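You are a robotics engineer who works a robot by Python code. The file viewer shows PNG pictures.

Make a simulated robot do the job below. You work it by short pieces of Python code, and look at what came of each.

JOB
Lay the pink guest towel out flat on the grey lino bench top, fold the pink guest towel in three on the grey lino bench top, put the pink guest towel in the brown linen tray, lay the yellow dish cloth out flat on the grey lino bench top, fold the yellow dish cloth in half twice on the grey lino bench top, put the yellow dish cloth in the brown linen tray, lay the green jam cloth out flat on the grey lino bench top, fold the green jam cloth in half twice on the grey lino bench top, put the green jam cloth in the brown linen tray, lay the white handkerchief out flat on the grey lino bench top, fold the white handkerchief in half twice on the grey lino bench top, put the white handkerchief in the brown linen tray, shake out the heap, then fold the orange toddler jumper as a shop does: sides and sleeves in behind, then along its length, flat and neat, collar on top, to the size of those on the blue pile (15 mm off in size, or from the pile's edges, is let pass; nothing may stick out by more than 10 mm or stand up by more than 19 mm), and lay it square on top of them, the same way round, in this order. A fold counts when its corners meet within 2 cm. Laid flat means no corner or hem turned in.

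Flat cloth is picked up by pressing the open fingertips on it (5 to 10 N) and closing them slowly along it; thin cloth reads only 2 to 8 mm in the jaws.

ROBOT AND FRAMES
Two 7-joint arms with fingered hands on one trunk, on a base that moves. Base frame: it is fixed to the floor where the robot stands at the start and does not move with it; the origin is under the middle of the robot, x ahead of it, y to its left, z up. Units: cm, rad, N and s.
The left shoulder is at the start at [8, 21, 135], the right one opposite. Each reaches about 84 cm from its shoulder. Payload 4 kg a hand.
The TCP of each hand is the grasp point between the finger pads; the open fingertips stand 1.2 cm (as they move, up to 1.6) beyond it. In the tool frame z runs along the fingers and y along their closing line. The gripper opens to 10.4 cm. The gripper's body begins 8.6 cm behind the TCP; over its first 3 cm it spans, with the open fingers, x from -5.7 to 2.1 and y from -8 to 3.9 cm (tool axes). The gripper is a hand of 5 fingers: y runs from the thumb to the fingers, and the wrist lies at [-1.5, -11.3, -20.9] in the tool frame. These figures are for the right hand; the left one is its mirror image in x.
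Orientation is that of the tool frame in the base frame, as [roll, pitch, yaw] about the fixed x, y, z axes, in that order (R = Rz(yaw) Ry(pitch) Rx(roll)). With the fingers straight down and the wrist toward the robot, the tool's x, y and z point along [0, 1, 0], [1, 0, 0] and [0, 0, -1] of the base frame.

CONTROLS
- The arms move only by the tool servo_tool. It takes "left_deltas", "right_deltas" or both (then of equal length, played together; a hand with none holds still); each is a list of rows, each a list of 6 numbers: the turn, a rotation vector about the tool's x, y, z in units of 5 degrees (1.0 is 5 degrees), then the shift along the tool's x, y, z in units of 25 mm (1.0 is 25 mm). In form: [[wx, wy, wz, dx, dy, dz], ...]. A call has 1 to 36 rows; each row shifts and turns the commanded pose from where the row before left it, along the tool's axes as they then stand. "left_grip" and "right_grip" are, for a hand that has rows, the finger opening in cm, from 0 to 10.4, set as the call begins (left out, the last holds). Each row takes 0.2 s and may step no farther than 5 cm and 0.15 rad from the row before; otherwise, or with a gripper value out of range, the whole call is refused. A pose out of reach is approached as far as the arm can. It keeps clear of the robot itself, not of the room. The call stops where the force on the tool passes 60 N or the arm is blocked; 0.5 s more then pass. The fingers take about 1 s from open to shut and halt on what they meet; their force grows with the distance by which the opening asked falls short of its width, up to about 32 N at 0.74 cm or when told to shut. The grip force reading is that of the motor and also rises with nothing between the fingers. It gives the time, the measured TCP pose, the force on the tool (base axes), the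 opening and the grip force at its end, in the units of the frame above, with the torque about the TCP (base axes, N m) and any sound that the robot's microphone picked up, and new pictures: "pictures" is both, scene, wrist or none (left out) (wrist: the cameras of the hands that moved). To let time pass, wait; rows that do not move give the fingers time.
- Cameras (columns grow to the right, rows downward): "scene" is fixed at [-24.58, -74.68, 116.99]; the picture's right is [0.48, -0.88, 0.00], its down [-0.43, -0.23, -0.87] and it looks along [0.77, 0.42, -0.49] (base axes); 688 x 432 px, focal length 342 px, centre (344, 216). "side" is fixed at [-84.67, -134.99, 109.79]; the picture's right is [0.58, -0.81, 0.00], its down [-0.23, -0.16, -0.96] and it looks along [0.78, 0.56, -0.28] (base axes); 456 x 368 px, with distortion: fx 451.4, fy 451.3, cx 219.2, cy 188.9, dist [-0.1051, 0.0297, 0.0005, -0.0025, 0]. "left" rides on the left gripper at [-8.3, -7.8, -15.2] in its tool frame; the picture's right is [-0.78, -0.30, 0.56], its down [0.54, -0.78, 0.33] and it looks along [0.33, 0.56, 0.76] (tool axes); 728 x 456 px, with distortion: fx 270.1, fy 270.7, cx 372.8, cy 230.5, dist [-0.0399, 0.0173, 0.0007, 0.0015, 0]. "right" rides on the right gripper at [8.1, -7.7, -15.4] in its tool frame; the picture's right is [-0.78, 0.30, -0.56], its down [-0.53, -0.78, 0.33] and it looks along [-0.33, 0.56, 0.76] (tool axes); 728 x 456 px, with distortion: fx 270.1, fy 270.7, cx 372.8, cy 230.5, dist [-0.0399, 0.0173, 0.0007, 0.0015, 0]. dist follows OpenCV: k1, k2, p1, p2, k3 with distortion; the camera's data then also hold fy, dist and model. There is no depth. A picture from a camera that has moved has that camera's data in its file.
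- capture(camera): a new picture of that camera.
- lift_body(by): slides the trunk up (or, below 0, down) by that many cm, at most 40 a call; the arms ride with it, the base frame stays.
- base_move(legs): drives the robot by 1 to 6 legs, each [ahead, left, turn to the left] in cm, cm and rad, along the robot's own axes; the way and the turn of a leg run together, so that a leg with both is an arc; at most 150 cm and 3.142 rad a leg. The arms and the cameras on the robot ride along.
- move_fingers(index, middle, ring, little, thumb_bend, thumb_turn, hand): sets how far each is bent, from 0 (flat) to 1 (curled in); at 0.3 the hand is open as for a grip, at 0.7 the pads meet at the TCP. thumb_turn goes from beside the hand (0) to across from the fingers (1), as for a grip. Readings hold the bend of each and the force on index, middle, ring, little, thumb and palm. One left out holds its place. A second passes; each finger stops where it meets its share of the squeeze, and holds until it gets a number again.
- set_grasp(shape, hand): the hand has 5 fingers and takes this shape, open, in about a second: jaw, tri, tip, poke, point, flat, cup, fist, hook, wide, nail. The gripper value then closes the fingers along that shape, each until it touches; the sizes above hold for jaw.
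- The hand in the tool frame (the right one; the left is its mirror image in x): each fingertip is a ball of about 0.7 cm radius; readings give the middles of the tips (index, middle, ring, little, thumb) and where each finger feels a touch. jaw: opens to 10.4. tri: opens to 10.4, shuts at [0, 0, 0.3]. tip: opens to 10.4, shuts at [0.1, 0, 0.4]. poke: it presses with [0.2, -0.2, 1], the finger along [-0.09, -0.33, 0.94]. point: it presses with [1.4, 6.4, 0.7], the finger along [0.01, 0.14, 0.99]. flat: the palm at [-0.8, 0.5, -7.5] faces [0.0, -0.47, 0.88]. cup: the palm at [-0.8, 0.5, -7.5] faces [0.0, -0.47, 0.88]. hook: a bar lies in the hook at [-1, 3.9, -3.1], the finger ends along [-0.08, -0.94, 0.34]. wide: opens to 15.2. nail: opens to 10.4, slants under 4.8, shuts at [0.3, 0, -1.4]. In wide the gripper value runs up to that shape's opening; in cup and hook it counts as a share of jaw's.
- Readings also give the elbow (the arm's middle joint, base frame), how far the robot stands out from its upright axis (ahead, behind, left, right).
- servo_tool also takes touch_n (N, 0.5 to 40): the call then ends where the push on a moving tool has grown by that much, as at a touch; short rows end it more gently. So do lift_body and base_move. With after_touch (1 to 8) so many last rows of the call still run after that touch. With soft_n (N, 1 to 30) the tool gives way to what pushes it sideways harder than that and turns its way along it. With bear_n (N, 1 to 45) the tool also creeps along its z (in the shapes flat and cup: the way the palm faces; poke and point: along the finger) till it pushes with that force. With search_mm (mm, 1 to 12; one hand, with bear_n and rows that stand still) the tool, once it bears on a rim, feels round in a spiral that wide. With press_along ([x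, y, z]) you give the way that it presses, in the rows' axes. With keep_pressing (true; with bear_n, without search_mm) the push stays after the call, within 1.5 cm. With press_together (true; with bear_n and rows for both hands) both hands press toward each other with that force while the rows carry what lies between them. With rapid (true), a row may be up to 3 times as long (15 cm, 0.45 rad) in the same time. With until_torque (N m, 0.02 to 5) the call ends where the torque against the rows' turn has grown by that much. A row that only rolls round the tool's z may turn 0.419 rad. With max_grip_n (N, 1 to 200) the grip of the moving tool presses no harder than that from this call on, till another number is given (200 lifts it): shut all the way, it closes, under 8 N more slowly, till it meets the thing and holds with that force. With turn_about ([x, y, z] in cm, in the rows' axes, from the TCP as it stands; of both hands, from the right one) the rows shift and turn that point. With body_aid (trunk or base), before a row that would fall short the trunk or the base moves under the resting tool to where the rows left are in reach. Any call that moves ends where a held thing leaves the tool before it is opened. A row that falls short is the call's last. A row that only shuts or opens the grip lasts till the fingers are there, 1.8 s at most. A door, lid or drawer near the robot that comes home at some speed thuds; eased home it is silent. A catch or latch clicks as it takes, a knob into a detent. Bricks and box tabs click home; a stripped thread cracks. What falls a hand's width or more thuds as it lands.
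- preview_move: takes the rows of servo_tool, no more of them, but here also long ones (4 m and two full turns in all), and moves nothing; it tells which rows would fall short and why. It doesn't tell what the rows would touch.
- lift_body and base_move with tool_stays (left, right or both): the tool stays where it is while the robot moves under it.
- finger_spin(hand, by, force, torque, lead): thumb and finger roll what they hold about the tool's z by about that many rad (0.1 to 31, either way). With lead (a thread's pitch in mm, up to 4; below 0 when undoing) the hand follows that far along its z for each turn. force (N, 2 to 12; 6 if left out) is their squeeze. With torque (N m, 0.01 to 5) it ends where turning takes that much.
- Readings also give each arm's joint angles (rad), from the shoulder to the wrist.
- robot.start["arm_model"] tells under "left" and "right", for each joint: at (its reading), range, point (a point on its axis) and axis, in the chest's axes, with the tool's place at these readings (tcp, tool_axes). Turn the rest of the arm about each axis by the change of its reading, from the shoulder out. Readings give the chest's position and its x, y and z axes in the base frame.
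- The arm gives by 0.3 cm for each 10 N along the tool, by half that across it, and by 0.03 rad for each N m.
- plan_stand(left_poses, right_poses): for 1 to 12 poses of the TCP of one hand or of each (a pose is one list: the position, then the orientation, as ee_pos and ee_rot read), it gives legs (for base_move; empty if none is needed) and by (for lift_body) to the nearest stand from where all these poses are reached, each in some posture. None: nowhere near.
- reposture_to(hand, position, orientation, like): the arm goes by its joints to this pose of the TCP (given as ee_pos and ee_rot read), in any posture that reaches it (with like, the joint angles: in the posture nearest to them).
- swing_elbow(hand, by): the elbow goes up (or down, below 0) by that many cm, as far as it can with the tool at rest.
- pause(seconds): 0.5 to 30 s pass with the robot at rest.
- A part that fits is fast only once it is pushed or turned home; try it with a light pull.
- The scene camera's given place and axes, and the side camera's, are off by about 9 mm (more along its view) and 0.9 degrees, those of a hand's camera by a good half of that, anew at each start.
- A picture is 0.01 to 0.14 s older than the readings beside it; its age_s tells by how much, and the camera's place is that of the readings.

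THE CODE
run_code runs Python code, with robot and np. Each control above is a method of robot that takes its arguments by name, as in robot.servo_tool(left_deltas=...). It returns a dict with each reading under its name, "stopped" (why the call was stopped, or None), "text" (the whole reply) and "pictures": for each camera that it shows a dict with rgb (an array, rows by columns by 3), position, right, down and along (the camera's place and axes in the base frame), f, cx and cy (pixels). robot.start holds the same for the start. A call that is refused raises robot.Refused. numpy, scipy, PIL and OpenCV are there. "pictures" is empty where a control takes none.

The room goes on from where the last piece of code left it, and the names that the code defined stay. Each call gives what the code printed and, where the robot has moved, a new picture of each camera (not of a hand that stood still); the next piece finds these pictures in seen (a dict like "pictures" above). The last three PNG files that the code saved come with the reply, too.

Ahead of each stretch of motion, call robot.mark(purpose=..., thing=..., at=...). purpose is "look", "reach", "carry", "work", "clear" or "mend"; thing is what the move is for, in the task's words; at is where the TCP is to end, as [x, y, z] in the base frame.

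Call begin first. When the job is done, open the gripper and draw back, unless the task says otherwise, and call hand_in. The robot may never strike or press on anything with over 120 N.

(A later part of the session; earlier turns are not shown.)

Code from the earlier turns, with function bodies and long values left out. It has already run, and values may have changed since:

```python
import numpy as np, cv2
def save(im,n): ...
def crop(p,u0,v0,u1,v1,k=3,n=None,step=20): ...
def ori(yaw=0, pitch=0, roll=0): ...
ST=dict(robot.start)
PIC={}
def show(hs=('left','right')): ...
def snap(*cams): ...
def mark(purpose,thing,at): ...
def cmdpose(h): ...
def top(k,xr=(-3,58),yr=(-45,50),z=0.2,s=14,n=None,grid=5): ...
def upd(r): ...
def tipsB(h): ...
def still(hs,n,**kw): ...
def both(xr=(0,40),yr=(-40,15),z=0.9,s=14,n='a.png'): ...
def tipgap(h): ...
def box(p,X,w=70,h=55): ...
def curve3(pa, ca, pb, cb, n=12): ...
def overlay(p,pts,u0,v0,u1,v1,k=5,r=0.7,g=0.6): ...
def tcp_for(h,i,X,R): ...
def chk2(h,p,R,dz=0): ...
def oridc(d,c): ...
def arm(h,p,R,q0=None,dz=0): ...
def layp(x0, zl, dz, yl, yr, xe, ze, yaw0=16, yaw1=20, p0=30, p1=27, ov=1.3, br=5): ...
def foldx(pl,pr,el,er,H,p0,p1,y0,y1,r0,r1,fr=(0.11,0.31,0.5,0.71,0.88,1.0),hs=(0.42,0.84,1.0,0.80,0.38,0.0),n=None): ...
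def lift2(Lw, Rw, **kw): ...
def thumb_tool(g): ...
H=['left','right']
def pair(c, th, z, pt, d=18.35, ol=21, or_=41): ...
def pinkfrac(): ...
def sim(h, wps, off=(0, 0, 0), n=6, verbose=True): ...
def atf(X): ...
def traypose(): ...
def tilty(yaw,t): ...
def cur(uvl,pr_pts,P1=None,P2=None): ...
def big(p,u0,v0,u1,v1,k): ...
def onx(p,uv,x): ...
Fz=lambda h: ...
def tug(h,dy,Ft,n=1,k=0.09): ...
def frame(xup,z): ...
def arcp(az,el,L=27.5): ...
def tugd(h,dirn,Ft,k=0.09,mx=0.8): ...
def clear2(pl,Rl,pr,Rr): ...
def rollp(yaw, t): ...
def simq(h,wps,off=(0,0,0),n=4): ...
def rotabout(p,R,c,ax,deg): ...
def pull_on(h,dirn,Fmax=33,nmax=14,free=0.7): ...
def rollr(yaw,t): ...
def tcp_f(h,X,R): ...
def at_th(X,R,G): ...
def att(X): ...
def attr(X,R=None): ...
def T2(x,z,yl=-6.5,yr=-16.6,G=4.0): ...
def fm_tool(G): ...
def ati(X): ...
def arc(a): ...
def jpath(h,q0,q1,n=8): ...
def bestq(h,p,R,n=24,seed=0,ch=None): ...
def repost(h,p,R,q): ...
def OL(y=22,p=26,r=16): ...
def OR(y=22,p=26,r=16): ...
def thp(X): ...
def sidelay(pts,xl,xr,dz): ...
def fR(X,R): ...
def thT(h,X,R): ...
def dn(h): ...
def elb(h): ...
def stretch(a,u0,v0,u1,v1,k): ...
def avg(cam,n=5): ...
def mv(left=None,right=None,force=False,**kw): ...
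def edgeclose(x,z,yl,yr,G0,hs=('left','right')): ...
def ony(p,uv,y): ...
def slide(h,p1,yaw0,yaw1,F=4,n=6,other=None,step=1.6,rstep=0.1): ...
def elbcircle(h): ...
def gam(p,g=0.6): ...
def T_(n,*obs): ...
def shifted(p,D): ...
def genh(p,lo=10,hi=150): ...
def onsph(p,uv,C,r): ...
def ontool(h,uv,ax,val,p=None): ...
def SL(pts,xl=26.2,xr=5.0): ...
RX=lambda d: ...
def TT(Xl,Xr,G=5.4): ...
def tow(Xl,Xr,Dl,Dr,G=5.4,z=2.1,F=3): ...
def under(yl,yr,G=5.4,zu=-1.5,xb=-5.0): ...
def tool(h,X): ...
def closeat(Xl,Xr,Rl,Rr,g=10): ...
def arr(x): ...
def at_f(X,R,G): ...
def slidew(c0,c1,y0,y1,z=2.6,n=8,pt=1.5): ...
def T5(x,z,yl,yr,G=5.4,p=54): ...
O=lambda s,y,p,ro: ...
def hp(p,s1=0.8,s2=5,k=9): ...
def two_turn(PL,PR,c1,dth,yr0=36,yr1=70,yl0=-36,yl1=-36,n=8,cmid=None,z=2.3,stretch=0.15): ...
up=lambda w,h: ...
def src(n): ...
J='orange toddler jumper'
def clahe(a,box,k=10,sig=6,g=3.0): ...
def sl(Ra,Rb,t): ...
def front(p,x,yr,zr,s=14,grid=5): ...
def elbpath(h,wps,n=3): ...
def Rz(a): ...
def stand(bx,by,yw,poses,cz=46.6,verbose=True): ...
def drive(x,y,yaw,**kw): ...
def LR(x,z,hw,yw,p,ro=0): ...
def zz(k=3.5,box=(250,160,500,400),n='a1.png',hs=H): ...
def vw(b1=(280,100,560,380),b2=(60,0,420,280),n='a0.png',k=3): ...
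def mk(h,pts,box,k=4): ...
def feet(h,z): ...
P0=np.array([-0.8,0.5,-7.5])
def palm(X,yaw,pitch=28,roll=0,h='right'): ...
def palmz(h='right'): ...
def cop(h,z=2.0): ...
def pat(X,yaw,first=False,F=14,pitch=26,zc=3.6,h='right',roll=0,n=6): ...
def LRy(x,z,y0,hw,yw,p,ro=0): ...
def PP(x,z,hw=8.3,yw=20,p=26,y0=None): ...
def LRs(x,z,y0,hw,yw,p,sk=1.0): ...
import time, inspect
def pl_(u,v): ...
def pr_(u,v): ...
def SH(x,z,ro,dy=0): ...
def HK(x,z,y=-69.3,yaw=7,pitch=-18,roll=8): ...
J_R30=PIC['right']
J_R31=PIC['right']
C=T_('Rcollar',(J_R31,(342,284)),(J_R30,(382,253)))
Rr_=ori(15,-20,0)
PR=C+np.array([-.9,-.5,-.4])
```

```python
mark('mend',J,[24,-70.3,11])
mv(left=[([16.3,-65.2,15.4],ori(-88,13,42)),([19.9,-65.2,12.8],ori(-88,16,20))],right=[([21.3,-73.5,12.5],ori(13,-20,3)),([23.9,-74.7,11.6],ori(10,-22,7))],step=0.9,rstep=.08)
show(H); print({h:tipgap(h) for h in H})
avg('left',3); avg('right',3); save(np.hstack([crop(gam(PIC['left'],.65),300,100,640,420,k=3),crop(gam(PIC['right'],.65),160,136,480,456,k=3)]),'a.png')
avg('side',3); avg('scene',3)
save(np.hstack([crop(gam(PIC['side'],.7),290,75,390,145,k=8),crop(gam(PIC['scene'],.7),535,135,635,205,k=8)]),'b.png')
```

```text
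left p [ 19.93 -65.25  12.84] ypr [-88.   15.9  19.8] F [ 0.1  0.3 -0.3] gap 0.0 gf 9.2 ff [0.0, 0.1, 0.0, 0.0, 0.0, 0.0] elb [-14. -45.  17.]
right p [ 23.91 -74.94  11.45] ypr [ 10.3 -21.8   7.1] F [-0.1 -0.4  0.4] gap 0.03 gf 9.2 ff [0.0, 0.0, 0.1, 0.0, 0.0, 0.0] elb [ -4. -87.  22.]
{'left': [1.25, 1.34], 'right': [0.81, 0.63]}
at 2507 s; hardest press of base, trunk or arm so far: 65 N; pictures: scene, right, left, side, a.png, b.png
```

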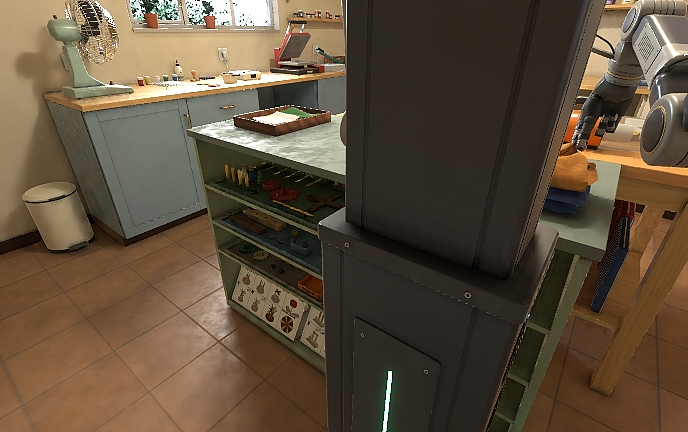

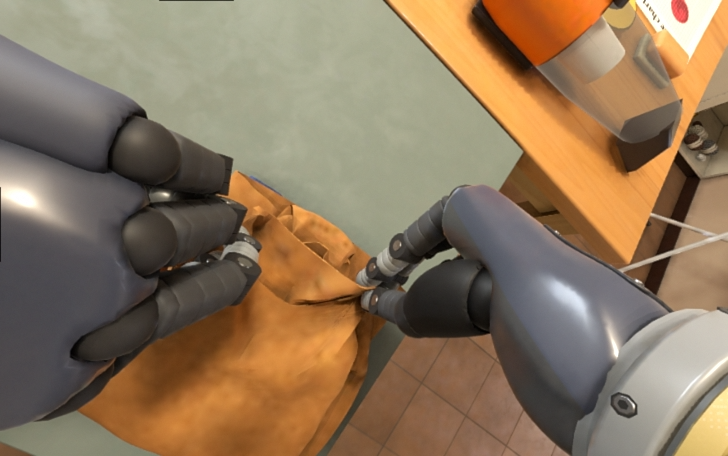

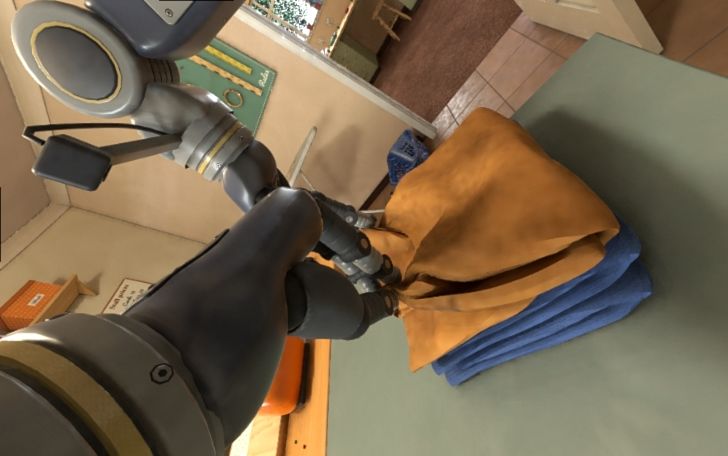

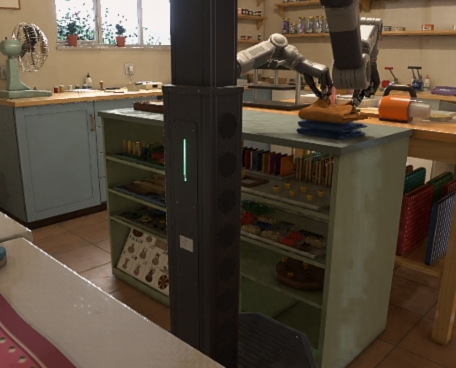

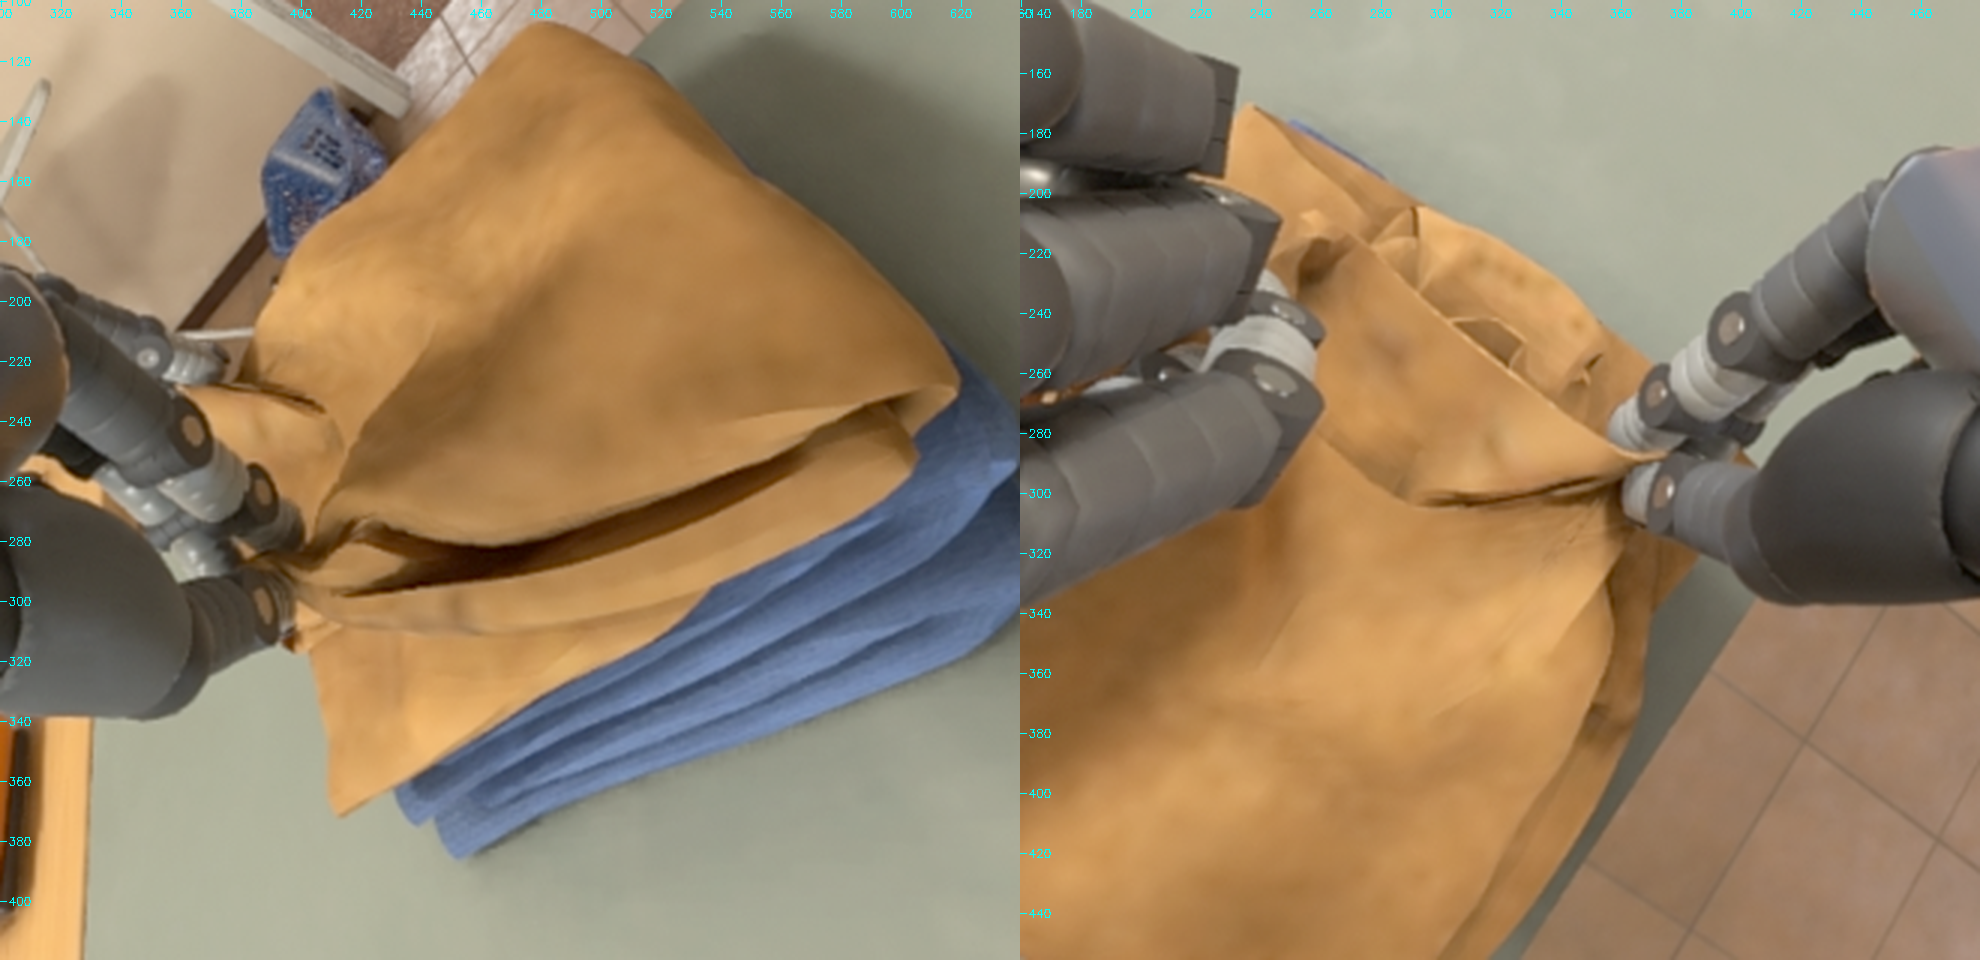

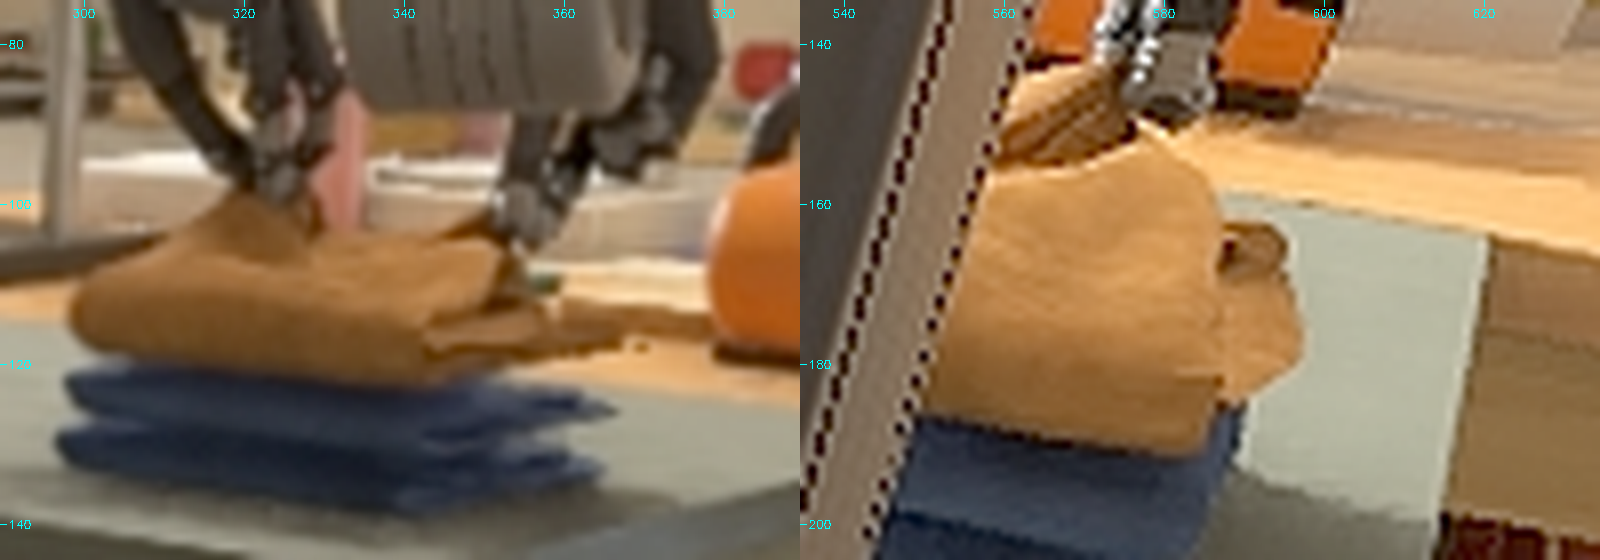

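```python
mark('mend',J,[24,-70.3,9])
mv(left=[([21.9,-65.2,11.3],ori(-88,17,8)),([22.2,-65.2,9.2],ori(-88,17,0))],right=[([25.3,-74.9,10.7],ori(12,-23,11)),([25.6,-74.9,8.9],ori(14,-24,13))],step=0.8,rstep=.08)
show(H); snap('left','right'); save(np.hstack([crop(gam(PIC['left'],.65),300,100,640,420,k=2),crop(gam(PIC['right'],.65),160,136,480,456,k=2)]),'c.png')
pl,Rl=cmdpose('left'); pr,Rr_=cmdpose('right')
mv(left=[(pl+[0,0,.15],Rl)],right=[(pr+[0.2,0,.1],Rr_)],lg=2.4,rg=2.0,hold=3,ease=False,force=True)
mark('clear',J,[30,-70,16])
mv(left=[(pl+[0.2,.4,3.2],Rl),([29.5,-61,18],ori(-68,10,0))],right=[(pr+[1.0,-.5,3.2],Rr_),([29.5,-80,18],ori(68,10,0))],step=2.5)
show(H); avg('left',4); avg('right',4); J_L32,J_R32=PIC['left'],PIC['right']
both((4,32),(-84,-56),z=7.5,s=26,n='b.png')
avg('side',3); avg('scene',3)
save(np.hstack([crop(gam(PIC['side'],.7),290,75,390,145,k=8),crop(gam(PIC['scene'],.7),535,135,635,205,k=8)]),'a.png')
```

```text
left p [ 22.25 -65.23   9.22] ypr [-87.9  17.5   0.1] F [0.3 0.3 0.4] gap 0.0 gf 8.9 ff [0.0, 0.0, 0.1, 0.1, 0.0, 0.0] elb [ -7. -44.  21.]
right p [ 25.69 -74.69   9.04] ypr [ 13.6 -24.2  13. ] F [ 0.7 -0.2 -0.2] gap 0.03 gf 9.5 ff [0.0, 0.1, 0.0, 0.0, 0.0, 0.0] elb [ -3. -88.  23.]
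left p [ 29.48 -61.21  18.11] ypr [-68.3   9.9  -0.2] F [ 0.5  0.2 -0.2] gap 2.56 gf 0.1 ff [0.2, 0.0, 0.1, 0.1, 0.0, 0.0] elb [ -2. -43.  24.]
right p [ 29.56 -80.07  17.93] ypr [67.9  9.9  0.1] F [ 0.1 -1.   0.2] gap 1.97 gf 0.1 ff [0.0, 0.0, 0.0, 0.0, 0.0, 0.0] elb [ -2. -92.  24.]
at 2513 s; hardest press of base, trunk or arm so far: 65 N; pictures: scene, right, left, side, c.png, b.png, a.png
```

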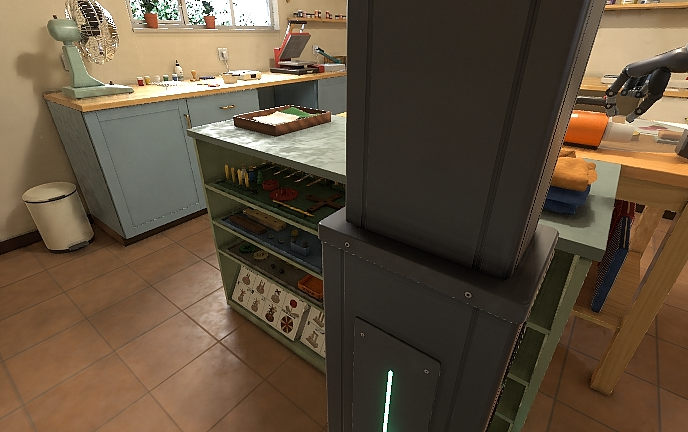

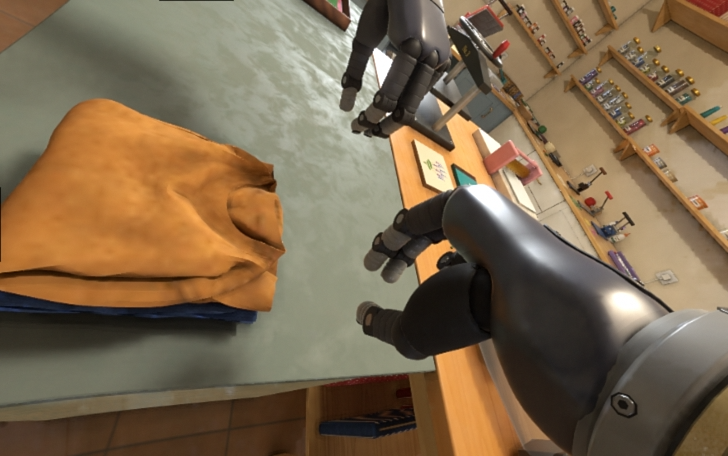

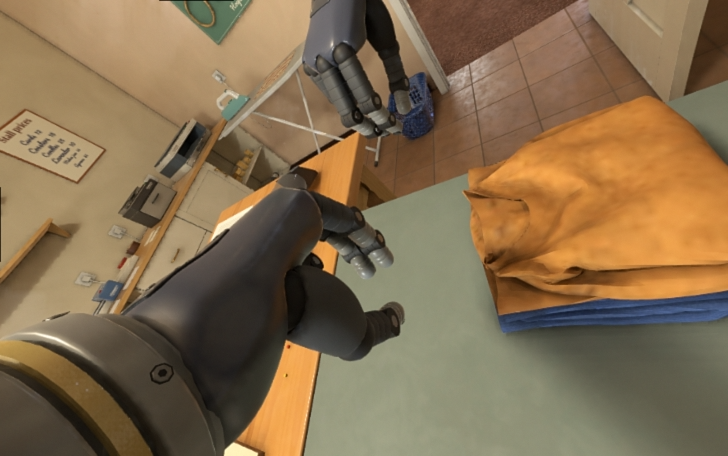

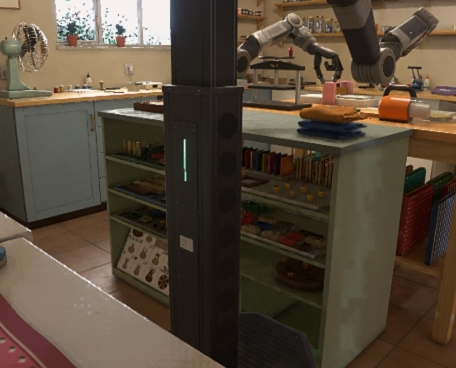

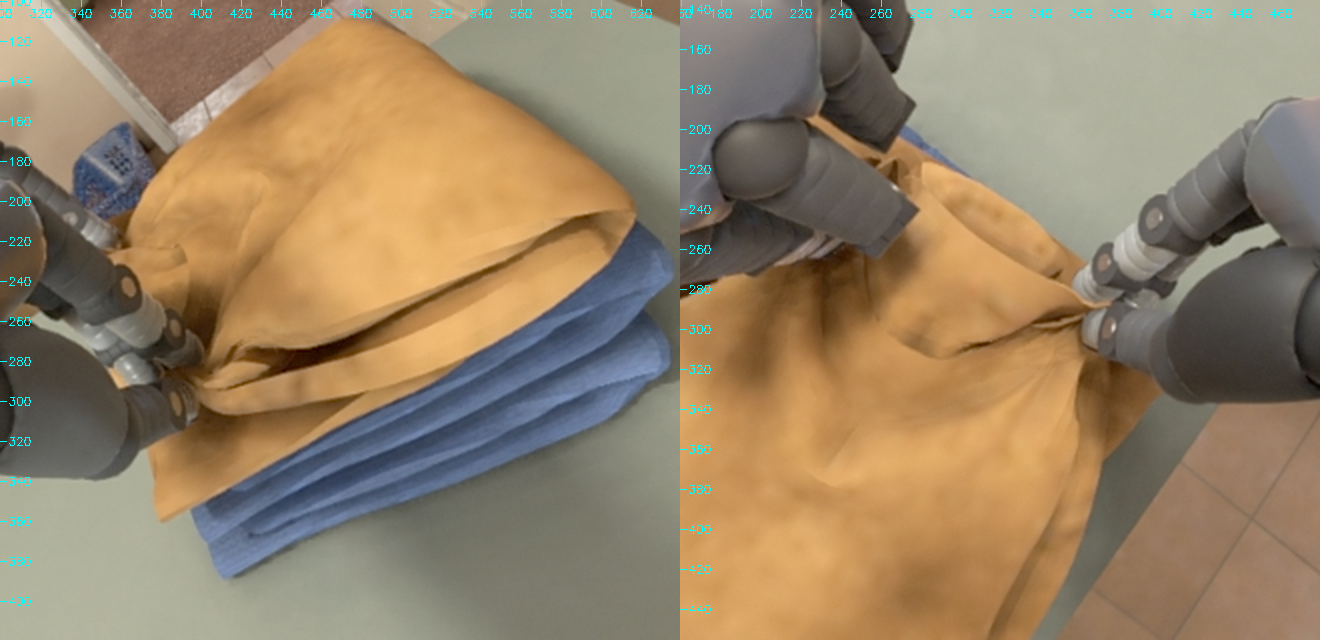

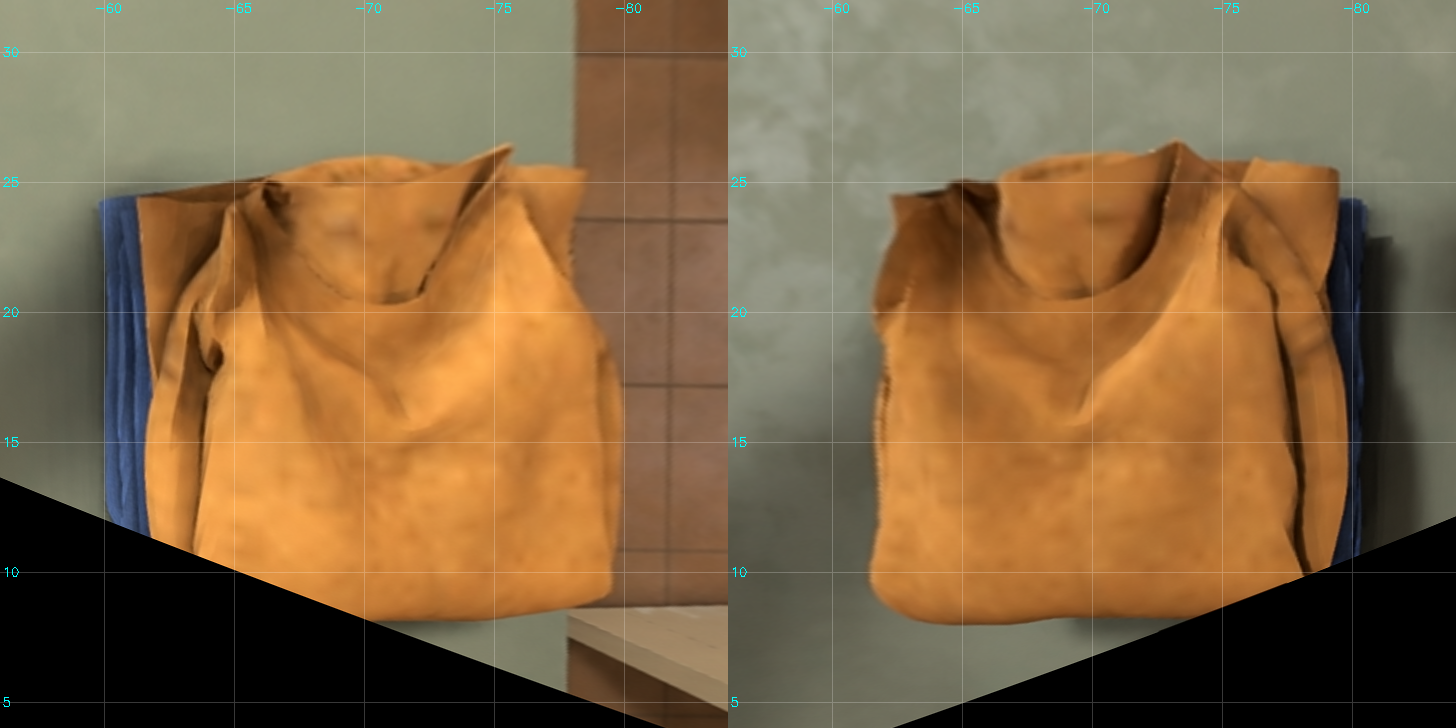

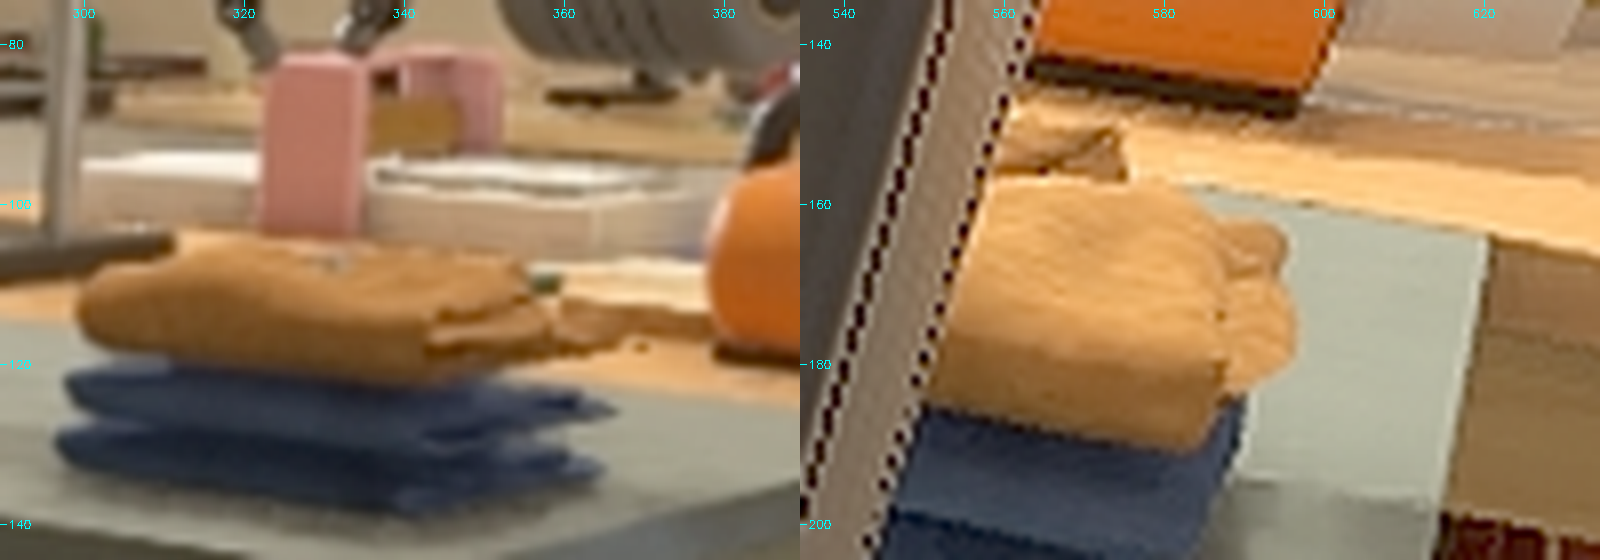

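```python
print(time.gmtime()[3:6])
a=crop(gam(J_L32,.7),450,150,610,345,k=5); b=crop(gam(J_R32,.7),150,135,310,330,k=5)
save(np.hstack([a,b]),'a.png')
save(np.hstack([np.vstack([top(gam(J_L32,.7),(6,29),(-82,-58),z=z,s=20),top(gam(J_R32,.7),(6,29),(-82,-58),z=z,s=20)]) for z in (6,8,10)]),'b.png')
```

```text
(19, 53, 13)
at 2513 s; hardest press of base, trunk or arm so far: 65 N; pictures: a.png, b.png
```

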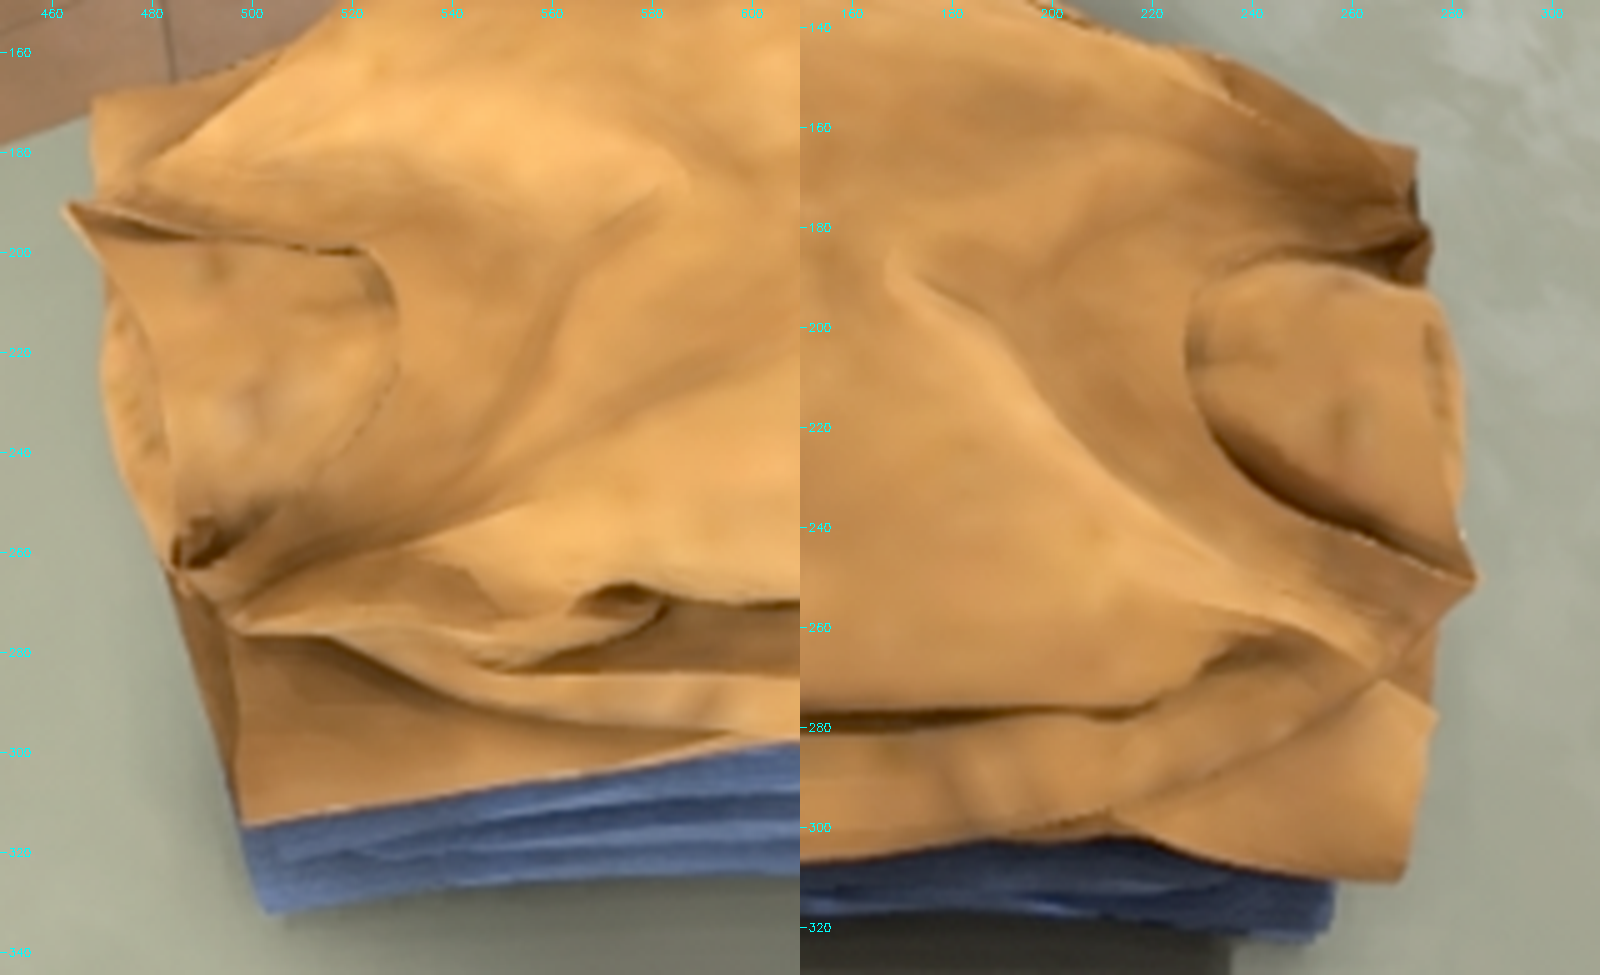

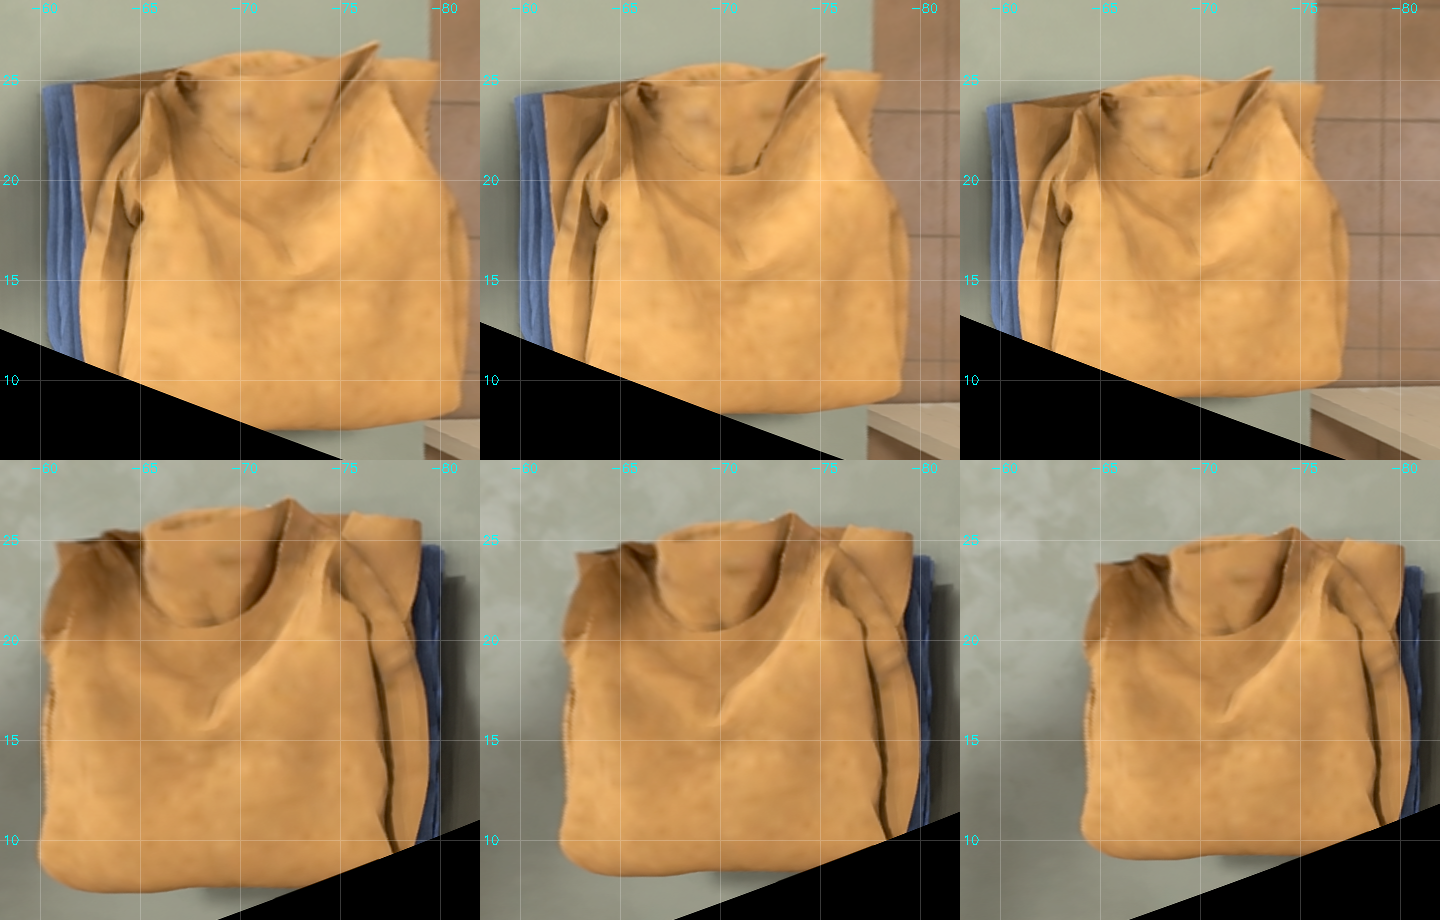

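```python
def a_(u,v): return (450+u/5-.4,150+v/5-.4)
def b_(u,v): return (150+(u-800)/5-.4,135+v/5-.4)
for n,a,b in [('Lcollar',(176,566),(1430,233)),('Rcollar',(63,207),(1478,579)),('LhemC',(243,826),(1416,148)),('RhemC',(91,101),(1402,880)),('spot1',(215,262),(1346,425)),('vee',(680,178),(895,268)),('scoop',(398,325),(1185,345))]:
    T_(n,(J_L32,a_(*a)),(J_R32,b_(*b)))
print(P0)
yc=-70.4
def PF(x,z,hw=4.9,yw=62,p=27):
    # centre of the finger block (6 cm ahead of the palm centre) at (x, yc+-hw, z)
    out=[]
    for h,s in (('left',1),('right',-1)):
        d=np.array([np.cos(np.radians(yw)),-s*np.sin(np.radians(yw)),0])
        out.append(palm(np.array([x,yc+s*hw,z])-6*d,-s*yw,p,0,h))
    return out
QN={h:ST[h+'_joint angles'] for h in H}
for x,z in [(12.5,20),(12.5,8),(21,8)]:
    l,r=PF(x,z,hw=5.6); print(l[0].round(1),r[0].round(1)); stand(-29.5,-69.7,0,[('left',*l),('right',*r)])
```

```text
Lcollar [ 24.7 -65.7   8.6] [0.0, 0.0]
Rcollar [ 25.9 -74.2   9.2] [0.05, 0.05]
LhemC [ 24.7 -61.5   6.7] [0.04, 0.04]
RhemC [ 25.7 -79.2   6.7] [0.02, 0.02]
spot1 [ 23.1 -71.6   9.3] [0.12, 0.12]
vee [ 15.9 -70.6   9.2] [0.1, 0.1]
scoop [ 20.4 -69.9   8.1] [0.08, 0.08]
[-0.8  0.5 -7.5]
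[ 10.4 -62.5  13.1] [ 10.4 -78.3  13.1]
(-29.5, -69.7, 0)
   ('left', 0.0, 0.58, 6, np.float64(31.5), [4.0, 20.0, -30.0])
   ('right', 0.0, 0.54, 6, np.float64(31.8), [4.0, -20.0, -30.0])
[ 10.4 -62.5   1.1] [ 10.4 -78.3   1.1]
(-29.5, -69.7, 0)
   ('left', 0.0, 0.76, 6, np.float64(40.2), [3.0, 19.0, -30.0])
   ('right', 0.0, 0.73, 6, np.float64(40.4), [3.0, -20.0, -30.0])
[ 18.9 -62.5   1.1] [ 18.9 -78.3   1.1]
(-29.5, -69.7, 0)
   ('left', 0.0, 0.85, 6, np.float64(45.8), [11.0, 23.0, -30.0])
   ('right', 0.0, 0.77, 6, np.float64(46.0), [11.0, -21.0, -30.0])
at 2513 s; hardest press of base, trunk or arm so far: 65 N; pictures: none, as the robot has not moved
```

```python
l,r=PF(13,21.5,hw=6.0); mark('work',J,r[0])
mv(left=[l],right=[r],step=3.5)
for h in H: upd(robot.set_grasp(shape='flat',hand=h))
show(H)
for h in H: print(h,palmz(h),tipsB(h).round(1).tolist())
avg('left',2); avg('right',2)
save(np.hstack([gam(PIC['left'],.75)['rgb'],gam(PIC['right'],.75)['rgb']]),'a.png')
```

```text
left p [ 10.75 -62.02  14.65] ypr [-61.9  26.7   0.4] F [-0.5 -0.2 -0.1] gap 9.6 gf 0.0 ff [0.1, 0.1, 0.0, 0.0, 0.0, 0.0] elb [-24. -49.  16.]
right p [ 10.64 -78.85  14.51] ypr [62.2 27.1  0.1] F [0.6 0.8 0.8] gap 9.58 gf 0.0 ff [0.0, 0.0, 0.1, 0.0, 0.0, 0.0] elb [-24. -90.  17.]
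left [ 10.03 -59.08  21.58] [[13.4, -69.2, 21.1], [15.8, -69.1, 21.3], [17.1, -67.2, 21.2], [17.9, -63.9, 21.3], [8.6, -66.5, 21.4]]
right [  9.97 -81.85  21.41] [[13.0, -72.0, 20.4], [15.5, -71.9, 20.6], [17.0, -73.7, 20.6], [17.9, -77.3, 20.1], [8.0, -74.3, 21.2]]
at 2516 s; hardest press of base, trunk or arm so far: 65 N; pictures: scene, right, left, side, a.png
```

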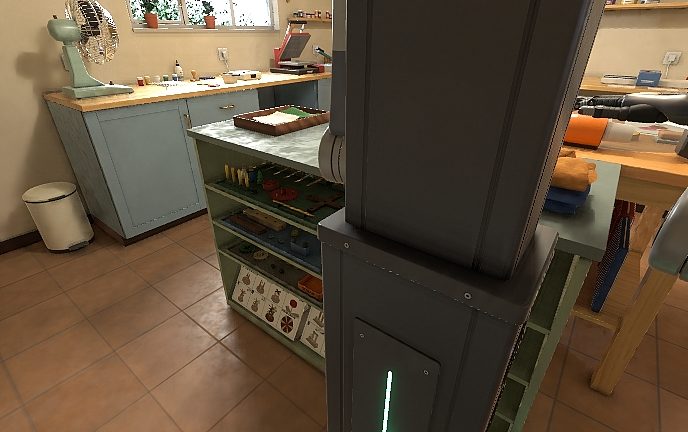

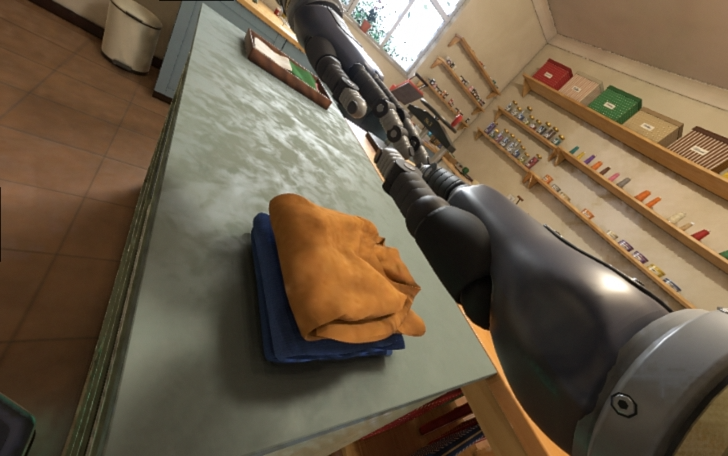

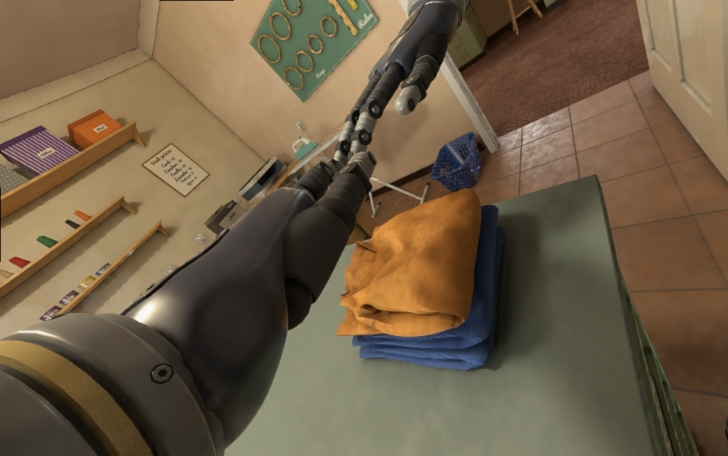

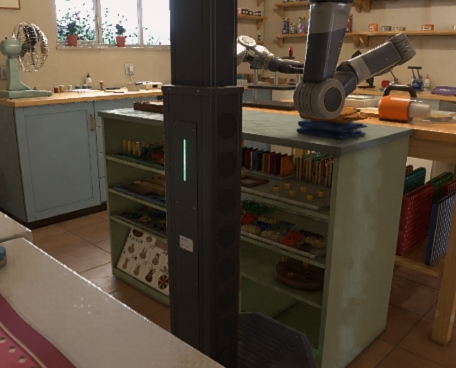

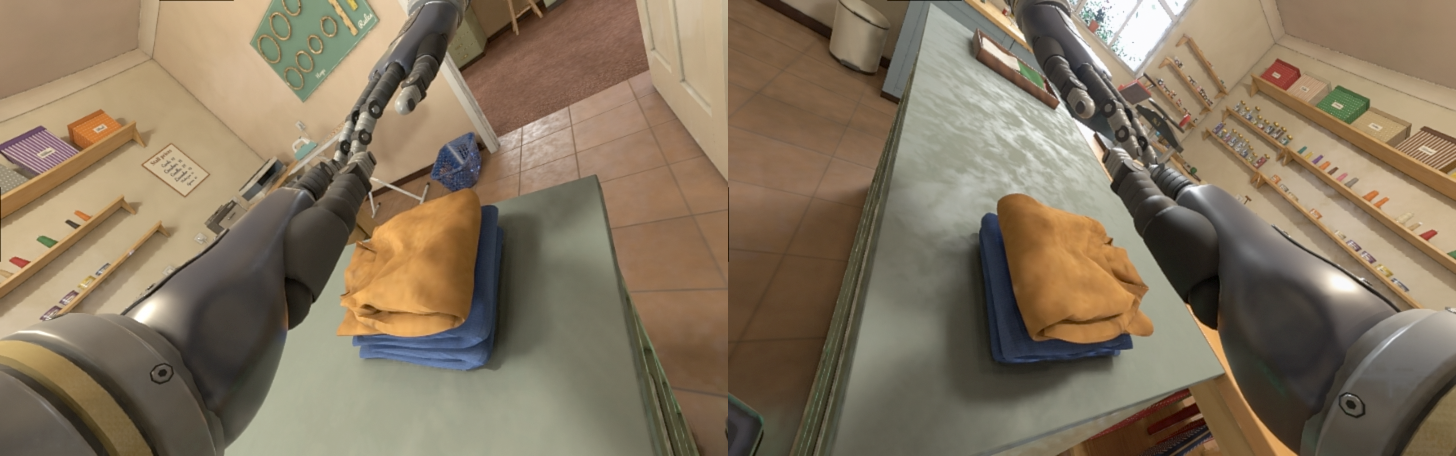

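```python
J_L33,J_R33=PIC['left'],PIC['right']
l1,r1=PF(12.2,13,hw=6.7,yw=80,p=27); l2,r2=PF(12.2,9.8,hw=6.7,yw=80,p=27); mark('work',J,r2[0])
mv(left=[l1,l2],right=[r1,r2],step=2.2)
still(H,16,bear_n=18)
show(H)
for h in H: print(h,palmz(h),tipsB(h).round(1).tolist())
avg('left',2); avg('right',2)
save(np.hstack([crop(gam(PIC['left'],.7),280,60,580,400,k=3),crop(gam(PIC['right'],.7),180,60,480,400,k=3)]),'a.png')
```

```text
left p [ 10.97 -61.04   0.83] ypr [-80.2  29.4   0.4] F [ 1.7 -4.9 19.1] gap 0.0 gf 0.1 ff [0.1, 0.0, 0.0, 0.0, 0.1, 0.0] elb [-20. -47.  16.]
right p [ 11.24 -79.82   0.91] ypr [80.5 29.8 -0.9] F [ 0.9  6.  19.2] gap 9.58 gf 0.0 ff [0.0, 0.0, 0.0, 0.0, 0.1, 0.1] elb [-19. -91.  16.]
left [ 11.16 -57.71   7.61] [[11.0, -68.2, 7.8], [13.4, -69.0, 7.7], [15.5, -67.7, 7.7], [17.1, -64.8, 7.7], [7.4, -64.3, 7.6]]
right [ 11.37 -83.18   7.68] [[11.2, -72.6, 7.8], [13.7, -71.9, 7.8], [15.6, -73.2, 7.7], [17.4, -76.1, 7.8], [7.6, -76.5, 7.7]]
at 2524 s; hardest press of base, trunk or arm so far: 65 N; pictures: scene, right, left, side, a.png
```

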